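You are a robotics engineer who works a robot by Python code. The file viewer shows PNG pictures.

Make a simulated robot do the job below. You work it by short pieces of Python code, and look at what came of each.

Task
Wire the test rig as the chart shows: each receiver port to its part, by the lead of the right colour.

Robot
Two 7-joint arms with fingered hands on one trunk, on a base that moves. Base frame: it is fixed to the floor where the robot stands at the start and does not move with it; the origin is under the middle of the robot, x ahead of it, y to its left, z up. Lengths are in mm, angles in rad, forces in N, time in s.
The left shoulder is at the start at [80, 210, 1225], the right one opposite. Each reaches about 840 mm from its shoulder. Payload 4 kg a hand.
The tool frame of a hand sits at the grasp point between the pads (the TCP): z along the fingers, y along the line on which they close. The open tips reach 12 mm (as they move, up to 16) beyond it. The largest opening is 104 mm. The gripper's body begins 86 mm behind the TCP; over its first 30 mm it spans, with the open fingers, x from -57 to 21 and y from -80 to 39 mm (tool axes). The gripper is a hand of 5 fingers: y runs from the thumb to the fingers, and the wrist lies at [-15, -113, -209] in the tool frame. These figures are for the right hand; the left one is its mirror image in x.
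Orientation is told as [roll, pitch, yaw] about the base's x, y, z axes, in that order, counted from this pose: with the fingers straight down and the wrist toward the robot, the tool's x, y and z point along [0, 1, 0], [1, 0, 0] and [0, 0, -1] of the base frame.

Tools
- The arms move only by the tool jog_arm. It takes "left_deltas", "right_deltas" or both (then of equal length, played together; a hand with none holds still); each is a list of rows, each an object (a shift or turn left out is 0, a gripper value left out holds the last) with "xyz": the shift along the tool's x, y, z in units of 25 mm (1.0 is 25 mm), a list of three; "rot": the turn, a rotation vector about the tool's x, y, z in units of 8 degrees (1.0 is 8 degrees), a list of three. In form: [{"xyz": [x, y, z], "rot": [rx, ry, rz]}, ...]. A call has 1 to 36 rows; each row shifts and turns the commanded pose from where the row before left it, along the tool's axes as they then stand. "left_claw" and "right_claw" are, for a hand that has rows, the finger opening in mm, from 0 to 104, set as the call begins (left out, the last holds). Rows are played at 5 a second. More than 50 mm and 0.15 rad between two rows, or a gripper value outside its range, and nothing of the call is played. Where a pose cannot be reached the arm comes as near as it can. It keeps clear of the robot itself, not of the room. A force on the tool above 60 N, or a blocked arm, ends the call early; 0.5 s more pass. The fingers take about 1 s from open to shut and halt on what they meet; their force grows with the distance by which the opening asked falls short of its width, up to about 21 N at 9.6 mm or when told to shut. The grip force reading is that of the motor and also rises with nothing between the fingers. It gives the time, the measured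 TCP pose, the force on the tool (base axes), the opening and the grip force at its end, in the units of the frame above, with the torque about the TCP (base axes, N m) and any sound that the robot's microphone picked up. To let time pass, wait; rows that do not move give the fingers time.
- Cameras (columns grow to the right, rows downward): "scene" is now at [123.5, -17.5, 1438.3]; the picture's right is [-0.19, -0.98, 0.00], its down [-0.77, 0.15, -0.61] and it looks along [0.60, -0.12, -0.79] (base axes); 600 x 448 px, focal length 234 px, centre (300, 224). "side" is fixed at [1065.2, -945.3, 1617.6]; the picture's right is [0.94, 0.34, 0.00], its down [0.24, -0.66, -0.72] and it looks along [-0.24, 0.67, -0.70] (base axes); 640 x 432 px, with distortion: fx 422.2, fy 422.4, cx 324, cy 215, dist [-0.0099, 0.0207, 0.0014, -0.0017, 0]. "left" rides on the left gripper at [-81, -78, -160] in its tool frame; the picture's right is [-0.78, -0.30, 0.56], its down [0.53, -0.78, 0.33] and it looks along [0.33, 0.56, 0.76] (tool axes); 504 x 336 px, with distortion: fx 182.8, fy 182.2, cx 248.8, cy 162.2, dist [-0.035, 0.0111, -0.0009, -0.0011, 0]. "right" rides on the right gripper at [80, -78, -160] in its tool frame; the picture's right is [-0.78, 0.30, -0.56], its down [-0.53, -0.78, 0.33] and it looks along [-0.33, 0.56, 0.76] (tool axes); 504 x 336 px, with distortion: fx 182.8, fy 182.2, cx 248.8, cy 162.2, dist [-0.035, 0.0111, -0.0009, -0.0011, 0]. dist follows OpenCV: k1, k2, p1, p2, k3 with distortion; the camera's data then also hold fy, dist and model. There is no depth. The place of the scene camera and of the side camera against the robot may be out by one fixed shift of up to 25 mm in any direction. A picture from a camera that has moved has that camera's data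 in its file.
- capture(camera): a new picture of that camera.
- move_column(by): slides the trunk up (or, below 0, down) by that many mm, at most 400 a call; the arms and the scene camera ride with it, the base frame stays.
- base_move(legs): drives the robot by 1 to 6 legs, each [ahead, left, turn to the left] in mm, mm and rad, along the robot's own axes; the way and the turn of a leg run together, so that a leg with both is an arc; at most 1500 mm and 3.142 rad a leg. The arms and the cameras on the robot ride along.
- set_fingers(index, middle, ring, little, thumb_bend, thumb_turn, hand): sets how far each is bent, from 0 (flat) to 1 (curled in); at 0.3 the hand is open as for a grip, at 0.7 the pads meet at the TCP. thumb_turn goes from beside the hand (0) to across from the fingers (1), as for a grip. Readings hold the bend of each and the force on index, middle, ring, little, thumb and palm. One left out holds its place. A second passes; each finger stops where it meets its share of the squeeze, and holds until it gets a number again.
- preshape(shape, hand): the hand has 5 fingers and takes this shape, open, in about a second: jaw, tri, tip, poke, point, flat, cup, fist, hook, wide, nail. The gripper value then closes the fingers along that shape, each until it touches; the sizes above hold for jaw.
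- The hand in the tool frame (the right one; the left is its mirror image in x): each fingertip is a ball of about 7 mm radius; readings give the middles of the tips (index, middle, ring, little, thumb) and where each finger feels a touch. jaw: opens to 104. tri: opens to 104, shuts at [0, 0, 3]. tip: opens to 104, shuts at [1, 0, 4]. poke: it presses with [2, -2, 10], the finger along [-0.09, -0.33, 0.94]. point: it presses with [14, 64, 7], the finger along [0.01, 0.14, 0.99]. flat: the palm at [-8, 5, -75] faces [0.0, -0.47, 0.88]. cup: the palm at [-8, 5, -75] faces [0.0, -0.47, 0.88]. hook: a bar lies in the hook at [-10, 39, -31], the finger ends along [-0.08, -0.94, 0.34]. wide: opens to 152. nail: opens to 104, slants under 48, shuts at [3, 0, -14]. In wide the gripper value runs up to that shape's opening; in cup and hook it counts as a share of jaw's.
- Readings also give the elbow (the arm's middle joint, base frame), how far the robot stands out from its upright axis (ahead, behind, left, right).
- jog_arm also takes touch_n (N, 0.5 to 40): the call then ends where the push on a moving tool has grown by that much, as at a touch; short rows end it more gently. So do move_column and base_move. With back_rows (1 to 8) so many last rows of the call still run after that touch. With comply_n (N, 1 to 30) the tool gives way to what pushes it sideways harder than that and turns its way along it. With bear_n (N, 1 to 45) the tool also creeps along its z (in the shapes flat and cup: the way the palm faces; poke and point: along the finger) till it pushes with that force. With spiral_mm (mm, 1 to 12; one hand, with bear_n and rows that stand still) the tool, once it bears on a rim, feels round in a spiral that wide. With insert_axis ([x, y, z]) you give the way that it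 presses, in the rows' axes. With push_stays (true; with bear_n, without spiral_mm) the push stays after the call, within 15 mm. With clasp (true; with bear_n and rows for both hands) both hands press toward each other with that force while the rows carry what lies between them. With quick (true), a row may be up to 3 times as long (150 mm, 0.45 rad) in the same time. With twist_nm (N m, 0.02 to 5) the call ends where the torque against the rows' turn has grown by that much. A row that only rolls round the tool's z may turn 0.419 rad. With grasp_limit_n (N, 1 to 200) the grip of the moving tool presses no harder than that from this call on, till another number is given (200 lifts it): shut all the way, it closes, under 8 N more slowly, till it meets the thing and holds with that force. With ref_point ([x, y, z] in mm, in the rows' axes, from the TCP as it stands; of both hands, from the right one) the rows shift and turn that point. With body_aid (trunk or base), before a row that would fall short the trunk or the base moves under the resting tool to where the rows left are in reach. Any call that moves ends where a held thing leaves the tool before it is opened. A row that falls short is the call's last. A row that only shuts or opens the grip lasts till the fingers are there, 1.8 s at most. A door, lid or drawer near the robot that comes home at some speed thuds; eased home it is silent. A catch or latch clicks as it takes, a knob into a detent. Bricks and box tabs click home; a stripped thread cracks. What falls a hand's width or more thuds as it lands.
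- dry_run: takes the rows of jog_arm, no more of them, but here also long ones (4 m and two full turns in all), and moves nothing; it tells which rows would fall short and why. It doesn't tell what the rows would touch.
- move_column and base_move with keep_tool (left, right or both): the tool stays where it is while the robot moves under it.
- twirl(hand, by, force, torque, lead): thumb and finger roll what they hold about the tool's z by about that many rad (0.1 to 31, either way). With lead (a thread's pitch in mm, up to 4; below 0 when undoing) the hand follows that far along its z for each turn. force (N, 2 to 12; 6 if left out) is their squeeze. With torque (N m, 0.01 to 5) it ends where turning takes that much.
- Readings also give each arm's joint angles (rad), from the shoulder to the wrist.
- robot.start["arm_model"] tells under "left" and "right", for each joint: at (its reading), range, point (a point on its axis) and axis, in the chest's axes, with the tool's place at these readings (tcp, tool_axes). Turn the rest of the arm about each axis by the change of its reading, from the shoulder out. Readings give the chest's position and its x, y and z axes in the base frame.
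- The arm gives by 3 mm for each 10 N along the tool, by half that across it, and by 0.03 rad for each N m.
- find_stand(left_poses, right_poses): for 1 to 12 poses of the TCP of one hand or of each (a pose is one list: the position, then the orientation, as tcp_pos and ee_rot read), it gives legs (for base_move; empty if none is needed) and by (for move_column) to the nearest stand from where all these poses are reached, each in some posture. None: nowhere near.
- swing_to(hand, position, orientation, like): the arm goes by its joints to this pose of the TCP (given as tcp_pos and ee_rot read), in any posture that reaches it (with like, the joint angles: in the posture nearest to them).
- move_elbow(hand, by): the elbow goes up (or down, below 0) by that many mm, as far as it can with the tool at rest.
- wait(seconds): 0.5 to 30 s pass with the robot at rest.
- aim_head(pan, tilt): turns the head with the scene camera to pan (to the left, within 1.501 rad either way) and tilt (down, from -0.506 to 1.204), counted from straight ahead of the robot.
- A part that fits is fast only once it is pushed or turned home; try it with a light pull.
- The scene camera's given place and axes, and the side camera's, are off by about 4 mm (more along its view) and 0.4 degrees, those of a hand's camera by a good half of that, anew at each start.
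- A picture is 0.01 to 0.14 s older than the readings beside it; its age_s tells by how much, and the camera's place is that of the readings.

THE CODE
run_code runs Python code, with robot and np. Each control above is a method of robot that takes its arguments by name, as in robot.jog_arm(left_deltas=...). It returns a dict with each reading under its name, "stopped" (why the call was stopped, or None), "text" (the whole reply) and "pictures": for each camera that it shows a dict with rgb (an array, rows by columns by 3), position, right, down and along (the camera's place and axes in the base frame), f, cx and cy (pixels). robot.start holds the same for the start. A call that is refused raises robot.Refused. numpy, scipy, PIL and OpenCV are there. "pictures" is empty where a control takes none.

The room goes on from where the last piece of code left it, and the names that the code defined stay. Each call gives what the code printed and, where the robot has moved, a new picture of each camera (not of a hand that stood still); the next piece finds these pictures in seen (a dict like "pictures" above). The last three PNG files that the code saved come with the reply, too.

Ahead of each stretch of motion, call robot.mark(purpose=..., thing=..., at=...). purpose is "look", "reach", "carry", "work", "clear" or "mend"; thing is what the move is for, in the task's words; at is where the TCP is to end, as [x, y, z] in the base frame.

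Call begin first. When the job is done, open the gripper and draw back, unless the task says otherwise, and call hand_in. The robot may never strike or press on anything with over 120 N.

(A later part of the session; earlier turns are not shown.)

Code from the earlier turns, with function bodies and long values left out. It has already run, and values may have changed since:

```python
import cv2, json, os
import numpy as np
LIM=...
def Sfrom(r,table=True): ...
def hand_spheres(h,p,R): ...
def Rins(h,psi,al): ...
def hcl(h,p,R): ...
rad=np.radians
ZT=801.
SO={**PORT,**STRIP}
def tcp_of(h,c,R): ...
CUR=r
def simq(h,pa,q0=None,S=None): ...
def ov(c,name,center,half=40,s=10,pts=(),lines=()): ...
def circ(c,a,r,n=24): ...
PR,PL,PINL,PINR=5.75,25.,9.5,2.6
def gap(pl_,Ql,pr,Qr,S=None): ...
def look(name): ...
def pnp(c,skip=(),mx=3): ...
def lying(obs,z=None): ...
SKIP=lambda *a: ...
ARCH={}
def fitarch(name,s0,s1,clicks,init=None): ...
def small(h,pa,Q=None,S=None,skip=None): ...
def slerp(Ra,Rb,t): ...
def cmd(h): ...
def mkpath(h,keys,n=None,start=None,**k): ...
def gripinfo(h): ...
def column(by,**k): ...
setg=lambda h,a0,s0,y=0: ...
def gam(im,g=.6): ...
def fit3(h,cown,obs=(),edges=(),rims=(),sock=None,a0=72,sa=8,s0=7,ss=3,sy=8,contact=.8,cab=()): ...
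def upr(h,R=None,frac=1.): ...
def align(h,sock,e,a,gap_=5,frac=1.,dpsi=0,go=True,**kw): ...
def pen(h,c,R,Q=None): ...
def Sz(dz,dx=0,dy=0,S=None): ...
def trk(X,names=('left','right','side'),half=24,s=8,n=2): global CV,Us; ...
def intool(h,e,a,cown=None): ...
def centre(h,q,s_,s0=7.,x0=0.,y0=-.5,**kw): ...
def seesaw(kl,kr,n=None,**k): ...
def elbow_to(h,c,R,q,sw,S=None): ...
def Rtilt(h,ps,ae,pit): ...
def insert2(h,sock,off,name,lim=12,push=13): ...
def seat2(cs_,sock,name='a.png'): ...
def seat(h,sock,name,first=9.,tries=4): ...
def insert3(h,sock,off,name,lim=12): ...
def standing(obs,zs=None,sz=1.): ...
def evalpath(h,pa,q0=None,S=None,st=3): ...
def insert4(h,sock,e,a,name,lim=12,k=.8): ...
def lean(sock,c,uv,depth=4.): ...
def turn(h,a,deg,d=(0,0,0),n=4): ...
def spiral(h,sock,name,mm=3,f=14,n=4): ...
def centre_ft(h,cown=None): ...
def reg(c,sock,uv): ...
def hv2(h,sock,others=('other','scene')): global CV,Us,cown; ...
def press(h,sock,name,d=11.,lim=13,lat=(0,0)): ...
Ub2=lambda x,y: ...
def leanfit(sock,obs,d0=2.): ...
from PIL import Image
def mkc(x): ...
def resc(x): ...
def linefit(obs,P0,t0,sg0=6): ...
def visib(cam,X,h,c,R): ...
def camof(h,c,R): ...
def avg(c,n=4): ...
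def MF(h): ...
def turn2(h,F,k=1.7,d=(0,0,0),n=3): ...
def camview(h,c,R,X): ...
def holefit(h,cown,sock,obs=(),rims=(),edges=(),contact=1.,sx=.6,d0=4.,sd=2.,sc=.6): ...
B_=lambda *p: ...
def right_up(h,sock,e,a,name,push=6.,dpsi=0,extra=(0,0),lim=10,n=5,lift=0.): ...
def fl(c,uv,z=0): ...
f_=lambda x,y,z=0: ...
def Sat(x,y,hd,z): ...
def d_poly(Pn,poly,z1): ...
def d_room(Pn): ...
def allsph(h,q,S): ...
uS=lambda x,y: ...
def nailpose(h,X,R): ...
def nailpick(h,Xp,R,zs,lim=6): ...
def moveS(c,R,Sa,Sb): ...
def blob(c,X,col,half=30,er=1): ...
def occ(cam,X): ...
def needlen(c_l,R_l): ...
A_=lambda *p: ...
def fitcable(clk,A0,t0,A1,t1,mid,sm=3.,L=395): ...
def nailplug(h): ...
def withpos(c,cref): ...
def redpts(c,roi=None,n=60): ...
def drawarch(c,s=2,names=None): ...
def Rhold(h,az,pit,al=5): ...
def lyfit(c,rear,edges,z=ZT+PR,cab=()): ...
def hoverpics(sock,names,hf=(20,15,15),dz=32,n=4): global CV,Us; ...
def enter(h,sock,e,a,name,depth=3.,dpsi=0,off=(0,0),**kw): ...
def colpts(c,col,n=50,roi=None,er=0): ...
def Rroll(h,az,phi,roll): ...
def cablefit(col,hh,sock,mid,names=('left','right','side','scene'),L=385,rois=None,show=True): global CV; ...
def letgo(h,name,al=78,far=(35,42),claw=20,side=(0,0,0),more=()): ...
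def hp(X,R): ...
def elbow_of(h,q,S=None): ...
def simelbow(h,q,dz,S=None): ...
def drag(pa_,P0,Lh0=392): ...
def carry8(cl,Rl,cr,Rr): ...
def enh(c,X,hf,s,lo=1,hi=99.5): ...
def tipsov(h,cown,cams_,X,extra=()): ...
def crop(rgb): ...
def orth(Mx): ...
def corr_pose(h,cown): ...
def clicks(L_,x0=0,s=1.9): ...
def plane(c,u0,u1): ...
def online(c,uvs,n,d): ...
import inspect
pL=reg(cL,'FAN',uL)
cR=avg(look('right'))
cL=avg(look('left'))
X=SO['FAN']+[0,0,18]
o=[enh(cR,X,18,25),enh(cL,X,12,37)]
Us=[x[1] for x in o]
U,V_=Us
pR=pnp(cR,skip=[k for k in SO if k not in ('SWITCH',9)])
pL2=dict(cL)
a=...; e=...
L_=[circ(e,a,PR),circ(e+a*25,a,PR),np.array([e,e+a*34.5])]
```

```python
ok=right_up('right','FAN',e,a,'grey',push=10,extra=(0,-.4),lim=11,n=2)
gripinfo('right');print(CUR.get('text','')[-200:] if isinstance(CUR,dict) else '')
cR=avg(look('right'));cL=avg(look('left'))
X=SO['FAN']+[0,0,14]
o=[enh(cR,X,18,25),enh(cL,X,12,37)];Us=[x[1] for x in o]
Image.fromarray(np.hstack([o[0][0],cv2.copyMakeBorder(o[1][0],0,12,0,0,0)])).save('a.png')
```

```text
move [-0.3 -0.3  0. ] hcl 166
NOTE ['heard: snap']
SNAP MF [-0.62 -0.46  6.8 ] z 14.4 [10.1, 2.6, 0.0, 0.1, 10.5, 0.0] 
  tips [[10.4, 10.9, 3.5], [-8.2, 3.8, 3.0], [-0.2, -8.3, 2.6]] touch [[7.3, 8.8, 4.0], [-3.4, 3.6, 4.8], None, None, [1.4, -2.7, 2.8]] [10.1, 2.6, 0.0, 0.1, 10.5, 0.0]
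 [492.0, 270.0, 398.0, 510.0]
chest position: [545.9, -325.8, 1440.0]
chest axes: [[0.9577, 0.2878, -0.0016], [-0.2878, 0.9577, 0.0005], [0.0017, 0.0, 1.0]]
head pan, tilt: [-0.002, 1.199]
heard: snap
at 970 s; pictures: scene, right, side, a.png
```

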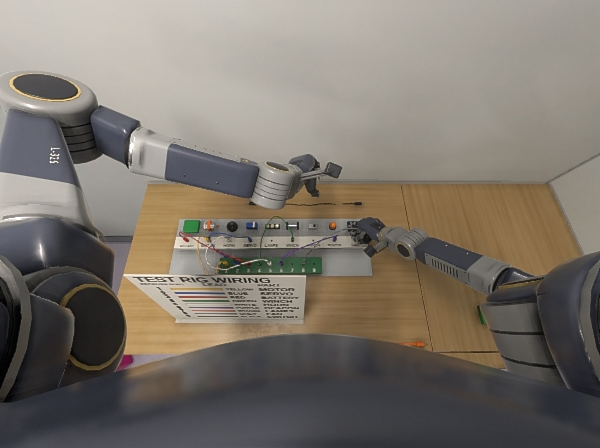

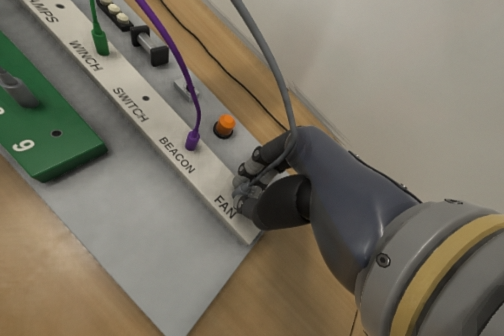

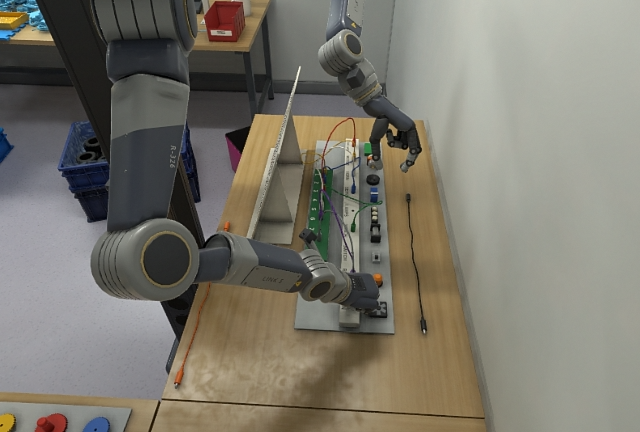

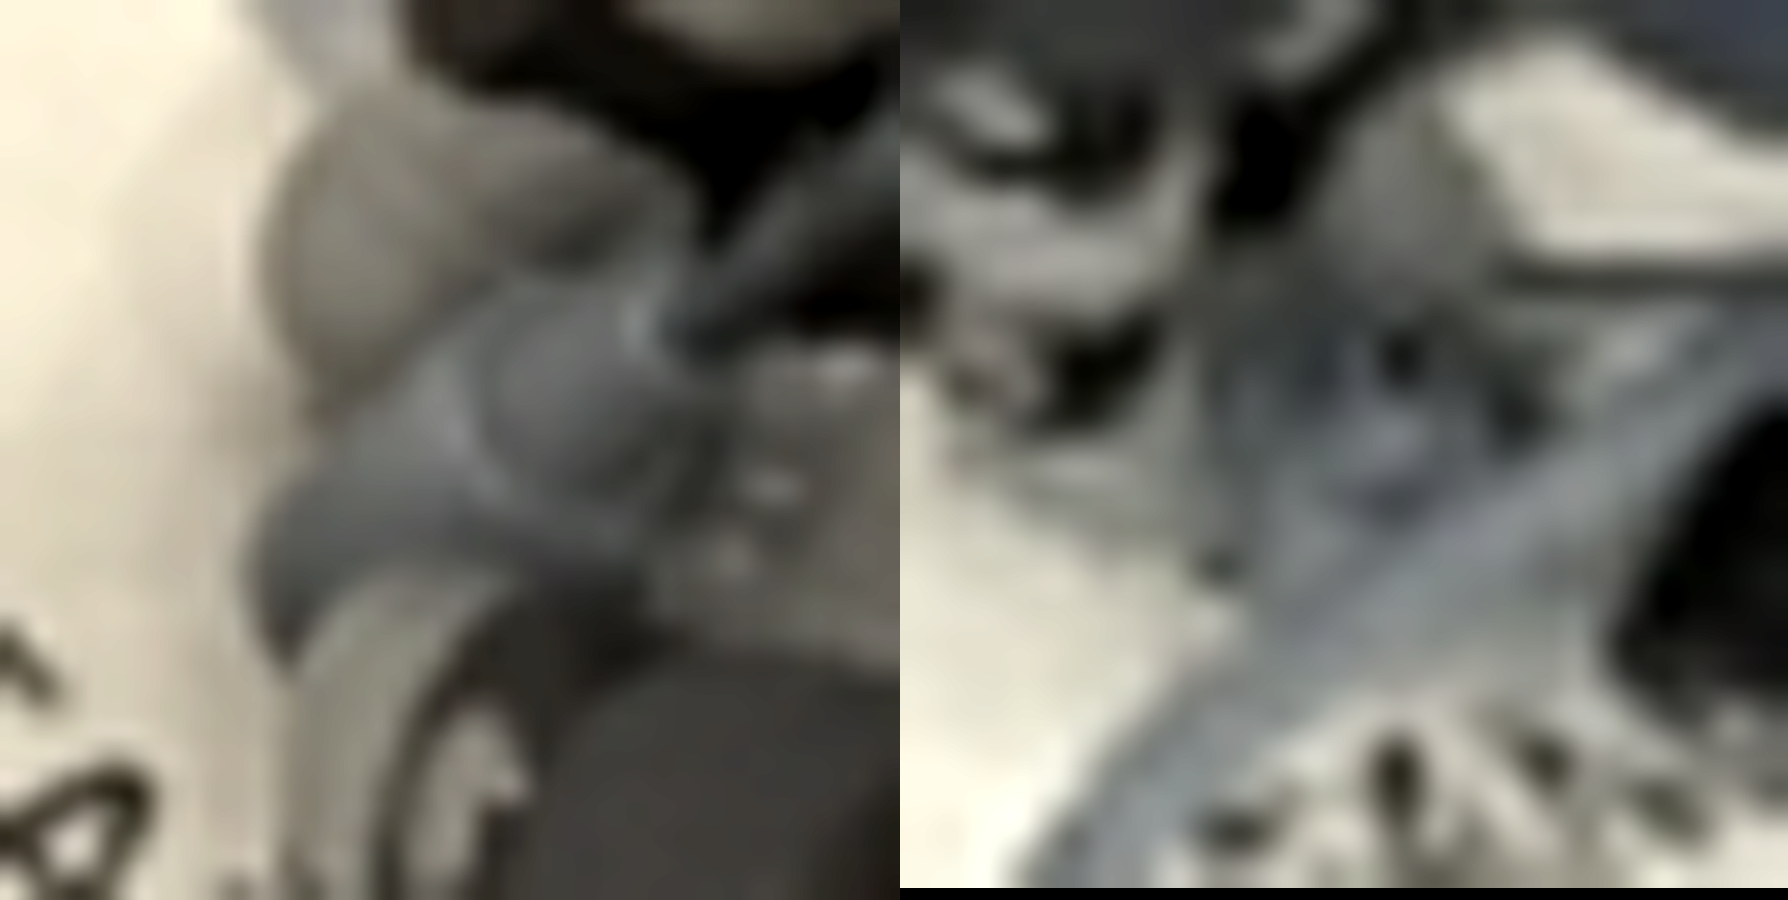

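```python
r=letgo('right','grey',far=(55,60),side=(12,0,0))
cR=avg(look('right'));cL=avg(look('left'));cS=avg(look('side'))
seat2([cR,cL,cS],'FAN')
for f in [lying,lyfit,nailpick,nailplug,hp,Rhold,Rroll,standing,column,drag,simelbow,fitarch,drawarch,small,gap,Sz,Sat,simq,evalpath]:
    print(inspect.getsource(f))
```

```text
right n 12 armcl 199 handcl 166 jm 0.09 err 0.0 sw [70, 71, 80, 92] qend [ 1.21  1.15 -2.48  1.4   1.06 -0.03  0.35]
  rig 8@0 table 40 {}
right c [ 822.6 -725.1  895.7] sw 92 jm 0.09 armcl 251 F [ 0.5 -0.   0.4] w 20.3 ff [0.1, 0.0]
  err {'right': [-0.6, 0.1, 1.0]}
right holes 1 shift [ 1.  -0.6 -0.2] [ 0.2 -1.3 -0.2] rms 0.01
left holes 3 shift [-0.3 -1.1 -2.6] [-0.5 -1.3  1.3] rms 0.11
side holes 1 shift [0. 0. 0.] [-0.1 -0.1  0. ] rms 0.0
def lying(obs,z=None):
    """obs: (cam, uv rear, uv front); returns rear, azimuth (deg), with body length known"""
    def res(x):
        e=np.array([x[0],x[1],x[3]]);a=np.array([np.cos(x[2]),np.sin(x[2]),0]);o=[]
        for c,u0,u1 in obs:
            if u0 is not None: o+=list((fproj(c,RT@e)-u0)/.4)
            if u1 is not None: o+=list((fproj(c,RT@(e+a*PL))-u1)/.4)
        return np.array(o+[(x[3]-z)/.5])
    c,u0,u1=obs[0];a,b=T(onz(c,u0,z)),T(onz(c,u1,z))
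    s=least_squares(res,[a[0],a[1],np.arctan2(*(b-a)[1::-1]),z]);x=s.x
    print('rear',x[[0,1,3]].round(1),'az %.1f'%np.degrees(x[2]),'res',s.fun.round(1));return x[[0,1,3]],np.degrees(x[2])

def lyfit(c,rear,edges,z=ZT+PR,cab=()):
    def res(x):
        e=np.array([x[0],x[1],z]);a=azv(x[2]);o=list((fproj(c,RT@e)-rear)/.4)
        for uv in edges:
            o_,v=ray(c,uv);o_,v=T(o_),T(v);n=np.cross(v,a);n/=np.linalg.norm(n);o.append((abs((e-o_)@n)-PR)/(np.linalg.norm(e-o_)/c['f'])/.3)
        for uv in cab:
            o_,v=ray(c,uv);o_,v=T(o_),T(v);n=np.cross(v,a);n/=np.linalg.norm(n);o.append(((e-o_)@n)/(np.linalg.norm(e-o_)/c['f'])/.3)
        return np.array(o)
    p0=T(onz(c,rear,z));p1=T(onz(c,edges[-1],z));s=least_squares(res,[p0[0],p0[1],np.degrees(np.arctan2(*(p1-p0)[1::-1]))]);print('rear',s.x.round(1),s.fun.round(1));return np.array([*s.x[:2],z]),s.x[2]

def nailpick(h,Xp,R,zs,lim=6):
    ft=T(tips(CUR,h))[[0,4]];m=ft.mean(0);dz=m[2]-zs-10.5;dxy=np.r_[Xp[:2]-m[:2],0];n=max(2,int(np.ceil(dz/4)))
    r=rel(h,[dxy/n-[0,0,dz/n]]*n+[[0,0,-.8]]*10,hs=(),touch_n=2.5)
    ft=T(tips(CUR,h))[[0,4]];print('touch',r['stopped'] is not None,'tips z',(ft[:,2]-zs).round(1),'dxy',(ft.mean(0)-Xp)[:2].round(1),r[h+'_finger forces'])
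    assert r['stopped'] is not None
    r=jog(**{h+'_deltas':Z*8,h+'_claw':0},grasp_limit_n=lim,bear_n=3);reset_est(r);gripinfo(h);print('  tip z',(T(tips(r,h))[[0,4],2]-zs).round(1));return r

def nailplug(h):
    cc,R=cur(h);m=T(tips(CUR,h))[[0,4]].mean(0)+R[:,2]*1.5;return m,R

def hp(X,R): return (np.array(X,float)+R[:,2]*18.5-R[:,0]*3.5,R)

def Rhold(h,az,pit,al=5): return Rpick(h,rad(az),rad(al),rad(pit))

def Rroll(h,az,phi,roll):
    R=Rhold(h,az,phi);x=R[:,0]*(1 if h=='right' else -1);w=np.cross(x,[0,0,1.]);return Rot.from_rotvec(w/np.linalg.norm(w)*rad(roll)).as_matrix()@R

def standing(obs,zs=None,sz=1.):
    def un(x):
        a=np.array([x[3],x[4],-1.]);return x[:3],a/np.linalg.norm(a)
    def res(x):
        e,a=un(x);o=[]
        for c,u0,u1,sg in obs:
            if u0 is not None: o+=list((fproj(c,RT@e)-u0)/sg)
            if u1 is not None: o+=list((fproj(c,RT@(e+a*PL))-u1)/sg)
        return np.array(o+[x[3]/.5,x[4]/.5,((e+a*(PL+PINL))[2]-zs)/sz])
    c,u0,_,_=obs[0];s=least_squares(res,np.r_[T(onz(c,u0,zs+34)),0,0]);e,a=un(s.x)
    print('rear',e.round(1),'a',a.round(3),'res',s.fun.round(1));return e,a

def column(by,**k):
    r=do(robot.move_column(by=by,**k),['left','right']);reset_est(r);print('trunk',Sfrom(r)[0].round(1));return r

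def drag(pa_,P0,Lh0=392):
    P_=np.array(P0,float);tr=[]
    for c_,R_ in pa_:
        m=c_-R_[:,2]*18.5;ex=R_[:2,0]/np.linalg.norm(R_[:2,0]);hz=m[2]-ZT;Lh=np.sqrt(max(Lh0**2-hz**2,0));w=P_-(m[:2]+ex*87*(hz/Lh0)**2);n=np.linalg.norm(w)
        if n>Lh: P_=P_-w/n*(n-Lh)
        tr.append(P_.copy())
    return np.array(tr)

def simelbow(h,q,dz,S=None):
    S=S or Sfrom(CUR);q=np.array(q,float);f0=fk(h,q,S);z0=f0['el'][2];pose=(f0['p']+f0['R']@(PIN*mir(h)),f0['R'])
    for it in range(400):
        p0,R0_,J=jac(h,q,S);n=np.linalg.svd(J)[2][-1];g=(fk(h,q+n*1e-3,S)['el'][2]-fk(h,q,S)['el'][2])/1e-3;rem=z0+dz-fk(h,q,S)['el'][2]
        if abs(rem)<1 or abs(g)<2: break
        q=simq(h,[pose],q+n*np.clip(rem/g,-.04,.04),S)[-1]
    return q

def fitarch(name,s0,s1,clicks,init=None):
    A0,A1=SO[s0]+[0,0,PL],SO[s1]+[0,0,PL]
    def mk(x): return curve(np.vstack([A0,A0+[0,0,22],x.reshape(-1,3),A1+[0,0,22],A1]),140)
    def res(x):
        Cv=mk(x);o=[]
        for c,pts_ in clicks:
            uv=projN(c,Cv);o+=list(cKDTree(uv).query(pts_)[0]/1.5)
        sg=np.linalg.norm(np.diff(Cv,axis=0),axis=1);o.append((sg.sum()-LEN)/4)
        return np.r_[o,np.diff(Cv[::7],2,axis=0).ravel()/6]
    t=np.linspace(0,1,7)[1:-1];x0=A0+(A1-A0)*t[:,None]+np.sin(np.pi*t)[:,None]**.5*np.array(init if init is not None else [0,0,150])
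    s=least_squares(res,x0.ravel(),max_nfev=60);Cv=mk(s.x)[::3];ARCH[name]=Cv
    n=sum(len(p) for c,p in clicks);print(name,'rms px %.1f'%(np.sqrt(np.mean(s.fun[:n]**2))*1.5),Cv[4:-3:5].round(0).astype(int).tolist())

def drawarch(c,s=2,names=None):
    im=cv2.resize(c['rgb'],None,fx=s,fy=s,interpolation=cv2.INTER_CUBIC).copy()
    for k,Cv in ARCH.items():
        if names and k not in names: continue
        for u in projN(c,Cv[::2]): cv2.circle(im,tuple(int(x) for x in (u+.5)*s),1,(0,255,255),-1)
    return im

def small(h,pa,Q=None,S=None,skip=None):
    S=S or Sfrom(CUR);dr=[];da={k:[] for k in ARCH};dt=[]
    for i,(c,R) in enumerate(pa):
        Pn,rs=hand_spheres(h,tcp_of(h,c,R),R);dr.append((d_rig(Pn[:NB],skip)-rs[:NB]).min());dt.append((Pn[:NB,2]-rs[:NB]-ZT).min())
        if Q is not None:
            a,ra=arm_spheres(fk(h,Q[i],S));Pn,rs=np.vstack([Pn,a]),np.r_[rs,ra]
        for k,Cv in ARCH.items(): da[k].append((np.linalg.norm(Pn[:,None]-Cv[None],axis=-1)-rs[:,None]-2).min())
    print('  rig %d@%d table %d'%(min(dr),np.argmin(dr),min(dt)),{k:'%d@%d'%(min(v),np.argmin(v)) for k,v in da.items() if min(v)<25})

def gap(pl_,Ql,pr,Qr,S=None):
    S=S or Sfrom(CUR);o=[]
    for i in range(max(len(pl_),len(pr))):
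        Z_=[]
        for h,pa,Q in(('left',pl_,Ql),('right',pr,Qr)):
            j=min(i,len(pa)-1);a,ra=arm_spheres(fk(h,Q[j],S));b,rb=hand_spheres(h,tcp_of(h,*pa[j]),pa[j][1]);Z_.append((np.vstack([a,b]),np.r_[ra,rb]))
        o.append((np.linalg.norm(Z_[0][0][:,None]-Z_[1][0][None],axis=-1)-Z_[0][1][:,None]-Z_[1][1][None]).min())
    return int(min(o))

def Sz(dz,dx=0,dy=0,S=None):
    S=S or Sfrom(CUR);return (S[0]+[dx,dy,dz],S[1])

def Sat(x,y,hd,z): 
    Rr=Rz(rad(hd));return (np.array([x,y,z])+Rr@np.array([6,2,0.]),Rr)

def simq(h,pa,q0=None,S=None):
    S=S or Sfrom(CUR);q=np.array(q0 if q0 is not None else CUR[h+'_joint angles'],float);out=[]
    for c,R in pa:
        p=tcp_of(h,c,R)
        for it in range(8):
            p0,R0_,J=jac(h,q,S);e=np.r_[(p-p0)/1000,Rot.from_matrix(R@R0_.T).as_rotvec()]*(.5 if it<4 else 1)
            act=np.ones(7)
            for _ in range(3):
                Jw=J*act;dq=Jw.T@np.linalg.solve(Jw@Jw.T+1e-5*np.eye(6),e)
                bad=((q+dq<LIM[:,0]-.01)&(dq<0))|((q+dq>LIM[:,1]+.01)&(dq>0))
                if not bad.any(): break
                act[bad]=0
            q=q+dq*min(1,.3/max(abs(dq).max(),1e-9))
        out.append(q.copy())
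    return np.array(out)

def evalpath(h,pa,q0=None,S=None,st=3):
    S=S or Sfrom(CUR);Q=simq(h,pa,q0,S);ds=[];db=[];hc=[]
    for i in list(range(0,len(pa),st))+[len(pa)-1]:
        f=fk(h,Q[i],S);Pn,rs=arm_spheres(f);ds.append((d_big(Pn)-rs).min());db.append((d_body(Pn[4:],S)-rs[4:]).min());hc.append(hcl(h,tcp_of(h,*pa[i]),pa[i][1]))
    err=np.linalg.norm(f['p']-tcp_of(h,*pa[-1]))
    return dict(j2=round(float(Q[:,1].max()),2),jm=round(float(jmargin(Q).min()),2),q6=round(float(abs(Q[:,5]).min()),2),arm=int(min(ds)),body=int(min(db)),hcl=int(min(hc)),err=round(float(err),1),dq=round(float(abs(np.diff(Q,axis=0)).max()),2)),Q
at 973 s; pictures: scene, right, side, a.png
```

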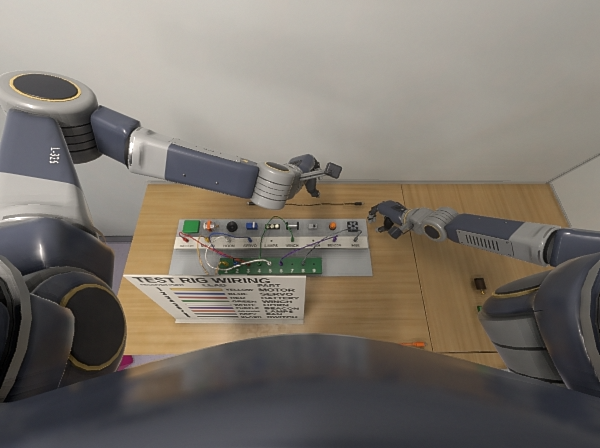

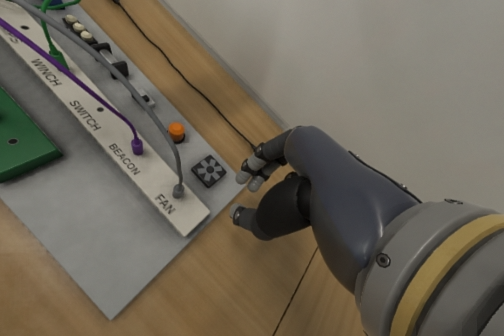

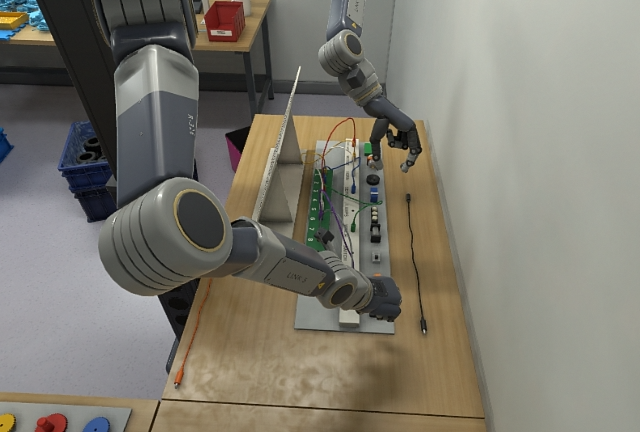

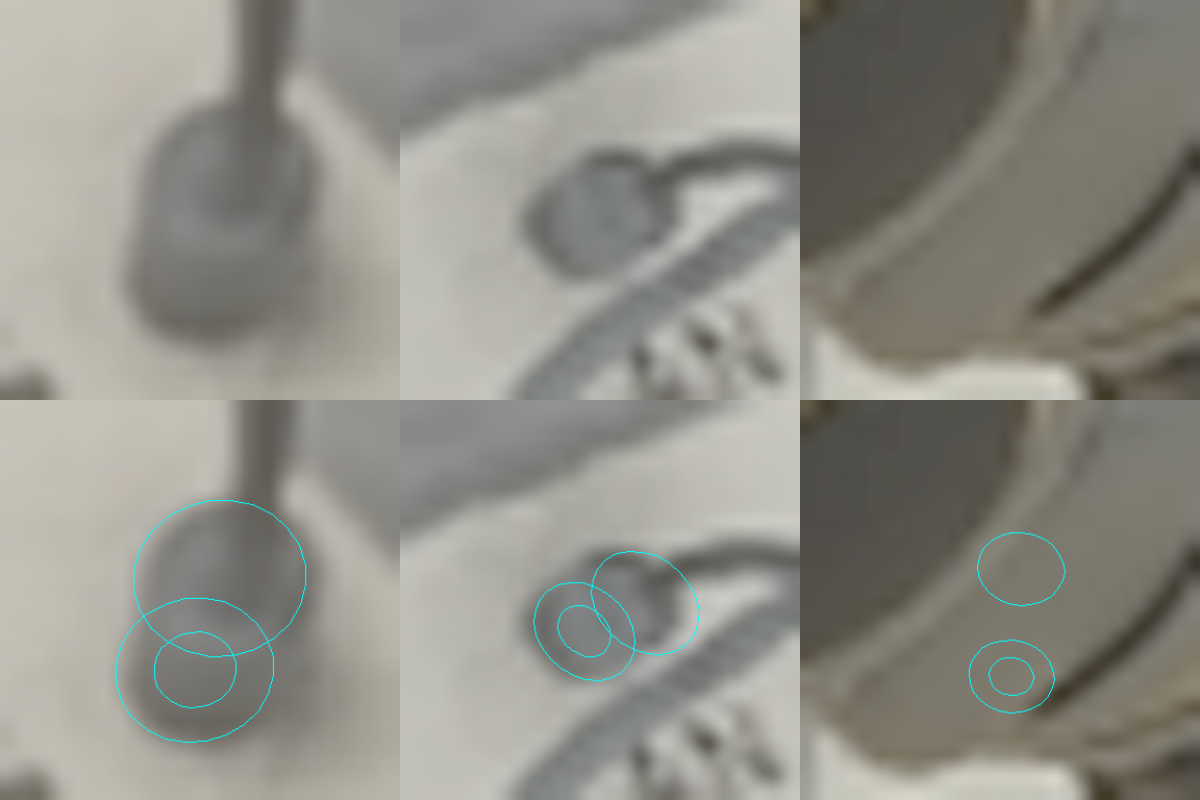

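```python
cC=avg(look('scene'))
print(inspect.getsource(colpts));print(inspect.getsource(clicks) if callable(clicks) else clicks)
X=np.array([760,-530,900.])
o=[ov(cL,None,X,(100,62),5),ov(cR,None,X,(100,100),5),ov(cC,None,X,(62,31),8)]
Us=[x[1] for x in o]
im=np.zeros((1120,2000,3),np.uint8);im[:620,:1000]=o[0][0];im[:1000,1000:]=o[1][0];im[624:,:992]=o[2][0]
Image.fromarray(gam(im)).save('a.png')
```

```text
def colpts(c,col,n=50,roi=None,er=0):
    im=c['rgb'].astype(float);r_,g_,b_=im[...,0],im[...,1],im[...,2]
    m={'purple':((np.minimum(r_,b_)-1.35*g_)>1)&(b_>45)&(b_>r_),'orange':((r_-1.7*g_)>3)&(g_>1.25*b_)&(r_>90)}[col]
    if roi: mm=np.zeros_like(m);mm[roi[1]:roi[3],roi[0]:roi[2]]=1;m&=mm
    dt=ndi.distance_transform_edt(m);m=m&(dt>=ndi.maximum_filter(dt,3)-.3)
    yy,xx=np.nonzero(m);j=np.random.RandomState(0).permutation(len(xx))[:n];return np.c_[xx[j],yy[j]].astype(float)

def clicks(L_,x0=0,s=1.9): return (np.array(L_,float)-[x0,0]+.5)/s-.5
at 973 s; pictures: a.png
```

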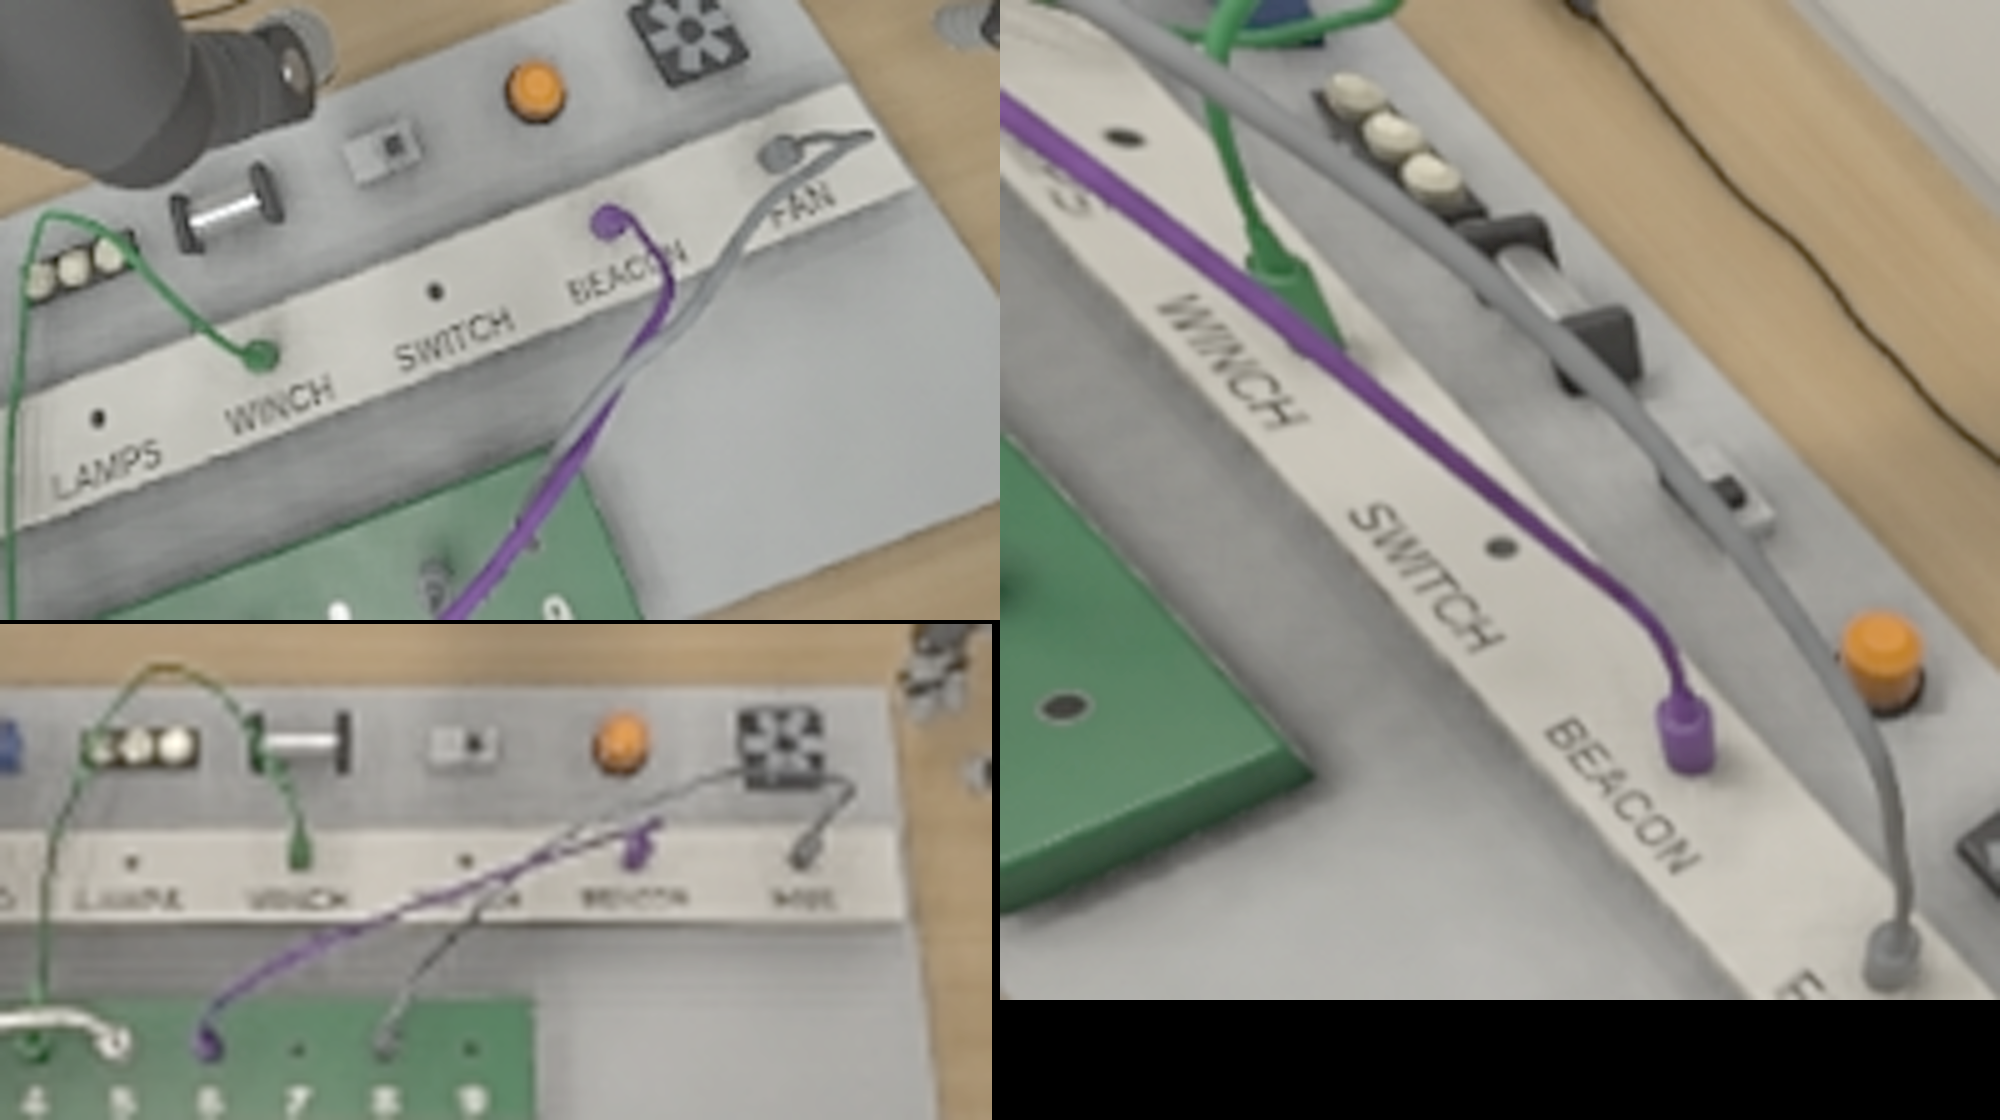

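```python
gl=np.array([Us[0](*p_) for p_ in [(830,137),(868,134),(800,178),(745,230),(690,315),(620,380),(560,445),(515,515)]])
gr=np.array([Us[1](p_[0]-1000,p_[1]) for p_ in [(1900,880),(1880,750),(1800,630),(1700,490),(1580,360),(1420,230),(1250,115),(1090,15)]])
gc=np.array([Us[2](p_[0],p_[1]-624) for p_ in [(410,985),(460,930),(520,875),(600,820),(700,780),(780,770),(850,788),(825,825)]])
fitarch('grey',8,'FAN',[(cL,gl),(cR,gr),(cC,gc)])
pl_=np.array([Us[0](*p_) for p_ in [(640,228),(668,275),(655,325),(600,420),(540,505),(480,585)]])
pr_=np.array([Us[1](p_[0]-1000,p_[1]) for p_ in [(1675,660),(1620,590),(1500,495),(1320,345),(1150,225),(1010,110)]])
pc_=np.array([Us[2](p_[0],p_[1]-624) for p_ in [(225,1000),(300,955),(400,912),(500,878),(580,850),(655,825)]])
fitarch('purple',6,'BEACON',[(cL,pl_),(cR,pr_),(cC,pc_)])
def pose_at(h,sock,psi,al=75,g=-9.5,s0=6):
    R=Rins(h,rad(psi),rad(al));return (SO[sock]+[0,0,g+PL+PINL-s0],R)
def clear(h,po):
    Pn,rs=hand_spheres(h,tcp_of(h,*po),po[1])
    return {k:int(v) for k,Cv in ARCH.items() for v in [(np.linalg.norm(Pn[:,None]-Cv[None],axis=-1)-rs[:,None]-2).min()] if v<20},int(hcl(h,tcp_of(h,*po),po[1]))
for sock in (9,'SWITCH',7,'LAMPS'):
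    for h in ('left','right'):
        for psi in (0,20,40,60,80,100,120,140,160):
            print(sock,h,psi,*clear(h,pose_at(h,sock,psi)))
```

```text
grey rms px 0.9 [[707, -485, 885], [719, -500, 931], [740, -523, 963], [752, -544, 979], [759, -566, 982], [774, -598, 977], [783, -636, 962], [788, -666, 928]]
purple rms px 1.4 [[706, -409, 882], [708, -422, 921], [711, -440, 953], [715, -464, 977], [722, -486, 989], [731, -506, 987], [745, -543, 975], [767, -582, 941]]
9 left 0 {'purple': 5, 'grey': -10} -56
9 left 20 {'purple': -9, 'grey': -4} -29
9 left 40 {'purple': -5, 'grey': -10} -10
9 left 60 {'purple': -13, 'grey': -15} -14
9 left 80 {'purple': 0, 'grey': -12} 7
9 left 100 {'purple': 11, 'grey': -8} 35
9 left 120 {'purple': 8, 'grey': -9} 66
9 left 140 {'purple': 2, 'grey': -12} 66
9 left 160 {'purple': -7, 'grey': -5} 56
9 right 0 {'grey': 13} -20
9 right 20 {'purple': 13, 'grey': 7} 9
9 right 40 {'purple': 5, 'grey': 1} 39
9 right 60 {'purple': -8, 'grey': -4} 67
9 right 80 {'purple': -1, 'grey': -13} 68
9 right 100 {'purple': -10, 'grey': -29} 60
9 right 120 {'purple': 0, 'grey': -14} 49
9 right 140 {'purple': 6, 'grey': -12} 39
9 right 160 {'purple': 10, 'grey': -7} 35
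SWITCH left 0 {'green': 11, 'purple': -25} 29
SWITCH left 20 {'purple': 0} 56
SWITCH left 40 {'purple': 17} 58
SWITCH left 60 {'purple': 17} 71
SWITCH left 80 {} 93
SWITCH left 100 {} 122
SWITCH left 120 {} 115
SWITCH left 140 {'purple': 18} 105
SWITCH left 160 {'purple': 0} 108
SWITCH right 0 {'purple': -7, 'grey': -3} 61
SWITCH right 20 {'purple': -2, 'grey': -16} 60
SWITCH right 40 {'purple': 6, 'grey': -28} 78
SWITCH right 60 {'grey': -5} 106
SWITCH right 80 {} 137
SWITCH right 100 {} 138
SWITCH right 120 {} 115
SWITCH right 140 {'green': 15} 105
SWITCH right 160 {'green': 11} 108
7 left 0 {'white': 19, 'purple': -7} -56
7 left 20 {'purple': -9} -31
7 left 40 {'purple': -8} -28
7 left 60 {'purple': -15, 'grey': 11} -14
7 left 80 {'purple': -9, 'grey': 0} 7
7 left 100 {'purple': 0, 'grey': -6} 35
7 left 120 {'purple': 2, 'grey': -3} 48
7 left 140 {'purple': 4, 'grey': -9} 38
7 left 160 {'purple': 5, 'grey': -6} 30
7 right 0 {'purple': 7, 'grey': -1} -24
7 right 20 {'purple': 6, 'grey': -8} -31
7 right 40 {'purple': 4, 'grey': -11} -28
7 right 60 {'purple': -18, 'grey': -8} -7
7 right 80 {'purple': -24, 'grey': -17} 22
7 right 100 {'purple': -7, 'grey': 4} 51
7 right 120 {'purple': -10, 'grey': 15} 48
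7 right 140 {'purple': -7} 38
7 right 160 {'white': 16, 'purple': -8} 30
LAMPS left 0 {'green': 19} 29
LAMPS left 20 {'green': 14} 54
LAMPS left 40 {'green': 10} 57
LAMPS left 60 {'green': 8} 71
LAMPS left 80 {'green': 8} 93
LAMPS left 100 {'green': 0} 121
LAMPS left 120 {'green': -6} 115
LAMPS left 140 {'green': -5} 105
LAMPS left 160 {'green': 4} 108
LAMPS right 0 {'green': 0, 'purple': 0} 29
LAMPS right 20 {'green': -6, 'purple': -6} 54
LAMPS right 40 {'green': -3, 'purple': 5} 57
LAMPS right 60 {'green': 3} 71
LAMPS right 80 {'green': 8} 93
LAMPS right 100 {'green': 8} 121
LAMPS right 120 {'green': 8} 115
LAMPS right 140 {'green': 10} 105
LAMPS right 160 {'green': 14, 'blue': 18} 108
at 973 s; pictures: none, as the robot has not moved
```

```python
XR=np.array([947,-701,807.]);XL=np.array([947,-281,807.])
o=[ov(cS,None,XR,15,16,pts=[XR]),ov(cL,None,XR,15,16,pts=[XR]),ov(cS,None,XL,15,16,pts=[XL]),ov(cR,None,XL,15,16,pts=[XL])];Us=[x[1] for x in o]
Image.fromarray(np.hstack([gam(x[0]) for x in o])).save('a.png')
print(Sfrom(CUR)[0],LIM.round(2).tolist());print(CUR['right_joint angles'],CUR['left_joint angles'])
Rp=Rhold('right',-90,-3);hov=hp([947,-700,ZT+28],Rp)
pa=mkpath('right',[((cmd('right')[0]+hov[0])/2+[0,-10,20],slerp(cmd('right')[1],Rp,.5)),hov,hp([947,-700,ZT+7],Rp)])
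for dz in (0,-30,-60,-80,-100):
    S=Sz(dz);q0=simq('right',[cmd('right')]*3,None,S)[-1]
    print(dz,evalpath('right',pa,q0,S)[0])
```

```text
[ 431.22 -470.25 1439.1 ] [[-1.87, 1.87], [-1.15, 2.16], [-2.57, 2.57], [0.03, 2.57], [-2.86, 2.86], [-2.01, 2.01], [-3.0, 3.0]]
[1.216, 1.148, -2.475, 1.414, 1.07, -0.047, 0.33] [0.353, 1.386, -2.054, 1.874, 0.403, -1.011, 2.169]
0 {'j2': 1.09, 'jm': 0.17, 'q6': 0.12, 'arm': 139, 'body': 86, 'hcl': 58, 'err': 0.0, 'dq': 0.27}
-30 {'j2': 1.14, 'jm': 0.2, 'q6': 0.19, 'arm': 140, 'body': 99, 'hcl': 58, 'err': 0.0, 'dq': 0.24}
-60 {'j2': 1.21, 'jm': 0.23, 'q6': 0.24, 'arm': 140, 'body': 112, 'hcl': 58, 'err': 0.0, 'dq': 0.22}
-80 {'j2': 1.26, 'jm': 0.25, 'q6': 0.27, 'arm': 139, 'body': 122, 'hcl': 58, 'err': 0.0, 'dq': 0.21}
-100 {'j2': 1.31, 'jm': 0.27, 'q6': 0.29, 'arm': 139, 'body': 132, 'hcl': 58, 'err': 0.0, 'dq': 0.21}
at 973 s; pictures: a.png
```

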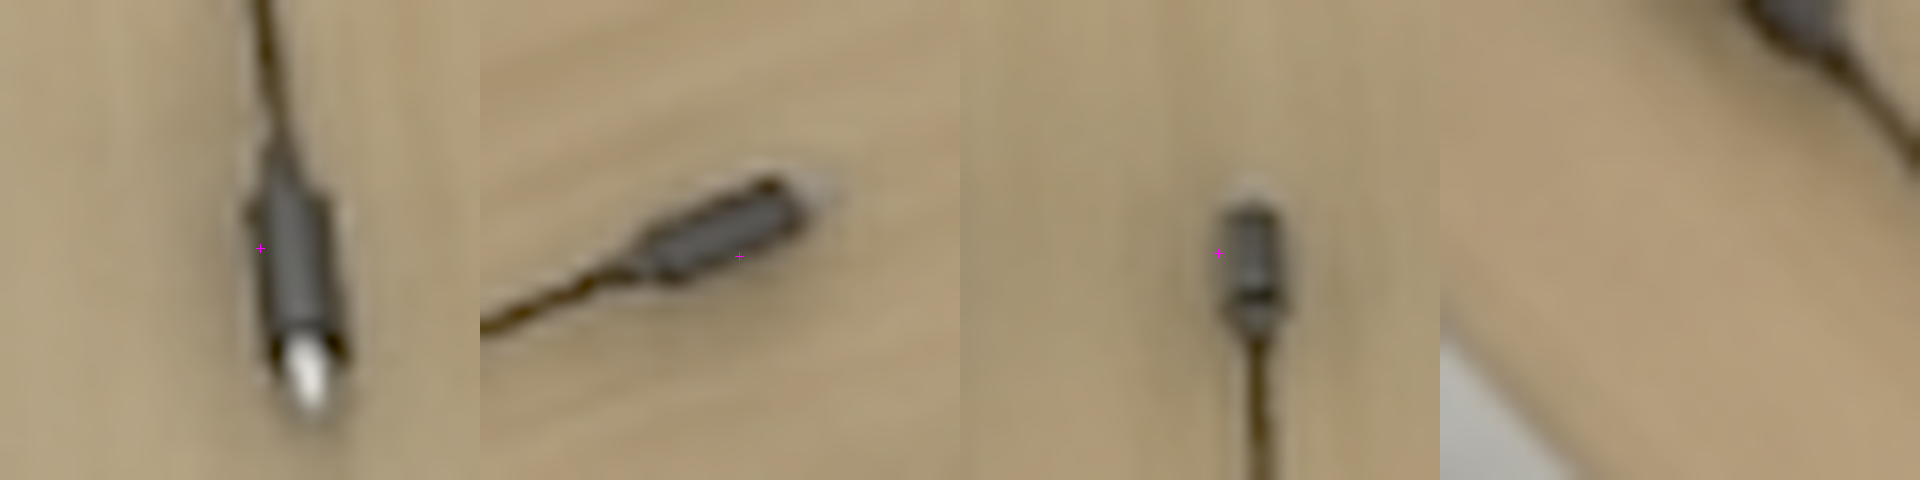

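```python
pL=pnp(cL,skip=SKIP());
eB,azB=lying([(cS,Us[0](288,210),Us[0](305,342)),(pL,Us[1](655-480,262),Us[1](790-480,203))],z=ZT+PR)
def seq(h,keys,q0,S,start,label=''):
    pa=mkpath(h,keys,start=start);ev,Q=evalpath(h,pa,q0,S);print(' ',label,len(pa),ev,Q[-1].round(2));return pa,Q
for dz in (0,-40):
    S=Sz(dz);print('dz',dz);q=simq('right',[cmd('right')]*3,None,S)[-1]
    Rp=Rhold('right',azB,-3)
    pa,Q=seq('right',[((cmd('right')[0]+hov[0])/2+[0,-10,20],slerp(cmd('right')[1],Rp,.5)),hp([950,-700,ZT+28],Rp),hp([950,-700,ZT+7],Rp)],q,S,cmd('right'),'pick')
    pa,Q=seq('right',[hp([950,-705,ZT+70],Rp),hp([945,-800,1000],Rp),hp([900,-930,1120],Rhold('right',-100,-5))],Q[-1],S,pa[-1],'drag')
    pa,Q=seq('right',[hp([900,-880,1203],Rhold('right',-100,-5))],Q[-1],S,pa[-1],'stand');paR,QR=pa,Q
    ql=simq('left',[cmd('left')]*3,None,S)[-1]
    pl,Ql=seq('left',[(np.array([900,-700,1000.]),Rins('left',rad(30),rad(72))),(np.array([915,-795,830.]),Rins('left',rad(40),rad(77)))],ql,S,cmd('left'),'L grab');print('  gap',gap(pl,Ql,paR[-1:],QR[-1:],S))
    pl,Ql=seq('left',[(np.array([920,-700,900.]),Rins('left',rad(50),rad(76))),(np.array([870,-560,900.]),Rins('left',rad(65),rad(76))),pose_at('left','SWITCH',70,g=27),pose_at('left','SWITCH',70)],Ql[-1],S,pl[-1],'L switch');small('left',pl,Ql,S)
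    pa,Q=seq('right',[hp([860,-690,1140],Rhold('right',-85,-5))],Q[-1],S,pa[-1],'hold');print('  gap',gap(pl,Ql,pa,Q,S))
    pa,Q=seq('right',[hp([850,-745,1030],Rroll('right',-98,15,22))],Q[-1],S,pa[-1],'arch')
    pa,Q=seq('right',[(np.array([845,-680,950.]),Rins('right',rad(15),rad(76)))],Q[-1],S,pa[-1],'regrab')
    pa,Q=seq('right',[(np.array([800,-660,1030.]),Rins('right',rad(20),rad(76))),(np.array([710,-610,1010.]),Rins('right',rad(28),rad(76))),(np.array([690,-560,920.]),Rins('right',rad(33),rad(76))),pose_at('right',9,35,g=27),pose_at('right',9,35)],Q[-1],S,pa[-1],'port 9');small('right',pa,Q,S)
```

```text
left holes 3 shift [-0.3 -1.1 -2.6] [-0.5 -1.3  1.3] rms 0.11
rear [ 951.6 -690.9  806.2] az -89.8 res [-0.5 -3.3  0.   1.1  0.4 -1.2  1.2 -0.7 -1.1]
dz 0
  pick 8 {'j2': 1.09, 'jm': 0.17, 'q6': 0.12, 'arm': 139, 'body': 87, 'hcl': 55, 'err': 0.0, 'dq': 0.26} [ 0.71  0.43 -1.31  0.74 -0.22 -0.33  0.85]
  drag 15 {'j2': 0.96, 'jm': 0.24, 'q6': 0.36, 'arm': 148, 'body': 89, 'hcl': 55, 'err': 0.0, 'dq': 0.14} [ 1.63  0.96 -1.52  1.67  0.74 -0.95  0.2 ]
  stand 6 {'j2': 1.08, 'jm': 0.24, 'q6': 0.97, 'arm': 234, 'body': 183, 'hcl': 106, 'err': 0.0, 'dq': 0.06} [ 1.53  1.08 -1.4   1.88  0.77 -1.21  0.4 ]
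  L grab 15 {'j2': 1.39, 'jm': 0.0, 'q6': 0.25, 'arm': 103, 'body': 35, 'hcl': 64, 'err': 81.7, 'dq': 0.66} [-0.83  0.94 -1.71  0.04  1.94 -0.25  0.03]
  gap 133
  L switch 15 {'j2': 0.98, 'jm': -0.01, 'q6': 0.26, 'arm': 63, 'body': 37, 'hcl': 54, 'err': 0.0, 'dq': 0.28} [ 0.33  0.7  -1.84  0.93  1.76 -0.48 -0.88]
  rig 24@14 table 42 {'purple': '24@14'}
  hold 9 {'j2': 1.07, 'jm': 0.33, 'q6': 1.21, 'arm': 235, 'body': 149, 'hcl': 107, 'err': 0.0, 'dq': 0.07} [ 1.42  0.82 -1.77  2.15  0.34 -1.26  0.61]
  gap 108
  arch 7 {'j2': 0.81, 'jm': 0.31, 'q6': 1.06, 'arm': 222, 'body': 153, 'hcl': 144, 'err': 0.0, 'dq': 0.12} [ 1.56  0.8  -1.75  1.68  0.94 -1.06  0.35]
  regrab 6 {'j2': 0.79, 'jm': 0.22, 'q6': 0.66, 'arm': 224, 'body': 150, 'hcl': 144, 'err': 0.0, 'dq': 0.1} [ 1.64  0.69 -2.03  1.61  0.89 -0.66 -0.02]
  port 9 15 {'j2': 0.95, 'jm': -0.01, 'q6': 0.45, 'arm': 108, 'body': 107, 'hcl': 32, 'err': 23.8, 'dq': 0.15} [ 1.88  0.42 -2.57  1.4   0.77 -0.45 -0.32]
  rig 20@14 table 47 {'purple': '-6@11', 'grey': '-11@12'}
dz -40
  pick 8 {'j2': 1.16, 'jm': 0.21, 'q6': 0.2, 'arm': 140, 'body': 103, 'hcl': 55, 'err': 0.0, 'dq': 0.23} [ 0.91  0.48 -1.56  0.96 -0.09 -0.48  0.81]
  drag 15 {'j2': 1.13, 'jm': 0.25, 'q6': 0.5, 'arm': 148, 'body': 105, 'hcl': 55, 'err': 0.0, 'dq': 0.12} [ 1.62  1.13 -1.55  1.72  0.85 -0.96  0.3 ]
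  stand 6 {'j2': 1.28, 'jm': 0.25, 'q6': 0.98, 'arm': 232, 'body': 201, 'hcl': 106, 'err': 0.0, 'dq': 0.06} [ 1.52  1.28 -1.4   1.89  0.92 -1.2   0.49]
  L grab 15 {'j2': 1.48, 'jm': 0.02, 'q6': 0.3, 'arm': 85, 'body': 40, 'hcl': 64, 'err': 59.3, 'dq': 0.44} [-0.82  0.98 -1.66  0.06  1.82 -0.3   0.1 ]
  gap 133
  L switch 15 {'j2': 1.04, 'jm': 0.02, 'q6': 0.31, 'arm': 62, 'body': 42, 'hcl': 54, 'err': 0.0, 'dq': 0.19} [ 0.39  0.82 -1.96  1.11  1.69 -0.46 -0.66]
  rig 24@14 table 42 {'purple': '24@14'}
  hold 9 {'j2': 1.27, 'jm': 0.34, 'q6': 1.2, 'arm': 233, 'body': 149, 'hcl': 107, 'err': 0.0, 'dq': 0.07} [ 1.31  1.06 -1.69  2.21  0.51 -1.3   0.79]
  gap 108
  arch 7 {'j2': 1.06, 'jm': 0.35, 'q6': 1.05, 'arm': 219, 'body': 153, 'hcl': 144, 'err': 0.0, 'dq': 0.12} [ 1.52  0.98 -1.76  1.77  1.05 -1.05  0.47]
  regrab 6 {'j2': 0.96, 'jm': 0.29, 'q6': 0.67, 'arm': 221, 'body': 172, 'hcl': 144, 'err': 0.0, 'dq': 0.1} [ 1.58  0.83 -2.03  1.73  0.89 -0.67  0.16]
  port 9 15 {'j2': 0.99, 'jm': -0.01, 'q6': 0.56, 'arm': 111, 'body': 94, 'hcl': 32, 'err': 29.7, 'dq': 0.14} [ 1.88  0.47 -2.54  1.57  0.69 -0.56 -0.19]
  rig 20@14 table 47 {'purple': '-6@11', 'grey': '-11@12'}
at 973 s; pictures: none, as the robot has not moved
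```

```python
from scipy.optimize import minimize
def elast(Lg,Wp,h=None,th0=-5,init=None,n=26,L=395.):
    ds=L/n
    def pts(t):
        seg=np.r_[[11.5],[ds]*n,[34.5]];an=np.r_[rad(th0),t];return np.c_[np.cumsum(seg*np.cos(an)),np.cumsum(seg*np.sin(an))]
    def E(t):
        p=pts(t);an=np.r_[rad(th0),t];k=np.diff(an);w_=np.r_[2,[1]*(n-1),2]
        e_=.5*Lg**3*(w_*k**2).sum()/ds+ds*((p[:-2,1]+p[1:-1,1])/2).sum()+Wp*(p[-2,1]*.6+p[-1,1]*.4)
        if h is not None: e_+=200*(np.minimum(p[:,1]+h-np.r_[[2]*n,5.75,2],0)**2).sum()
        return e_/1e4
    s=minimize(E,init if init is not None else -np.linspace(.2,1.5,n+1),method='L-BFGS-B',options=dict(maxiter=3000,maxfun=200000));return s.x,pts(s.x)
for Lg,Wp in ((100,100),(110,200),(120,300),(120,400),(130,500)):
    t,p=elast(Lg,Wp);print(Lg,Wp,p[-1].round(0),np.degrees(t[-1]).round(1))
```

```text
100 100 [  78. -406.] -89.7
110 200 [  80. -405.] -89.8
120 300 [  84. -404.] -89.8
120 400 [  78. -406.] -89.9
130 500 [  82. -404.] -89.8
at 973 s; pictures: none, as the robot has not moved
```

```python
D0={}
for Lg,Wp in ((120,300),(105,110)):
    t=None;o=[]
    for h_ in (20,50,100,150,200,250,280,310,330,350,365,378,388,395,400,403,405):
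        t,p=elast(Lg,Wp,h=h_,init=t if t is not None else np.zeros(27)-.01);o.append((h_,round(p[-1,0]),round(np.degrees(t[-1]))))
    D0[Lg]=np.array(o);print(o)
```

```text
[(20, 440, -1), (50, 435, -1), (100, 421, 0), (150, 403, -4), (200, 376, -6), (250, 337, -7), (280, 313, -14), (310, 288, -25), (330, 267, -35), (350, 240, -45), (365, 215, -55), (378, 185, -65), (388, 153, -76), (395, 121, -85), (400, 101, -89), (403, 91, -89), (405, 86, -90)]
[(20, 440, 2), (50, 435, 2), (100, 419, 2), (150, 394, 3), (200, 366, -1), (250, 330, -6), (280, 301, -8), (310, 279, -20), (330, 260, -29), (350, 237, -39), (365, 215, -48), (378, 190, -58), (388, 164, -68), (395, 138, -77), (400, 110, -85), (403, 95, -89), (405, 88, -89)]
at 973 s; pictures: none, as the robot has not moved
```

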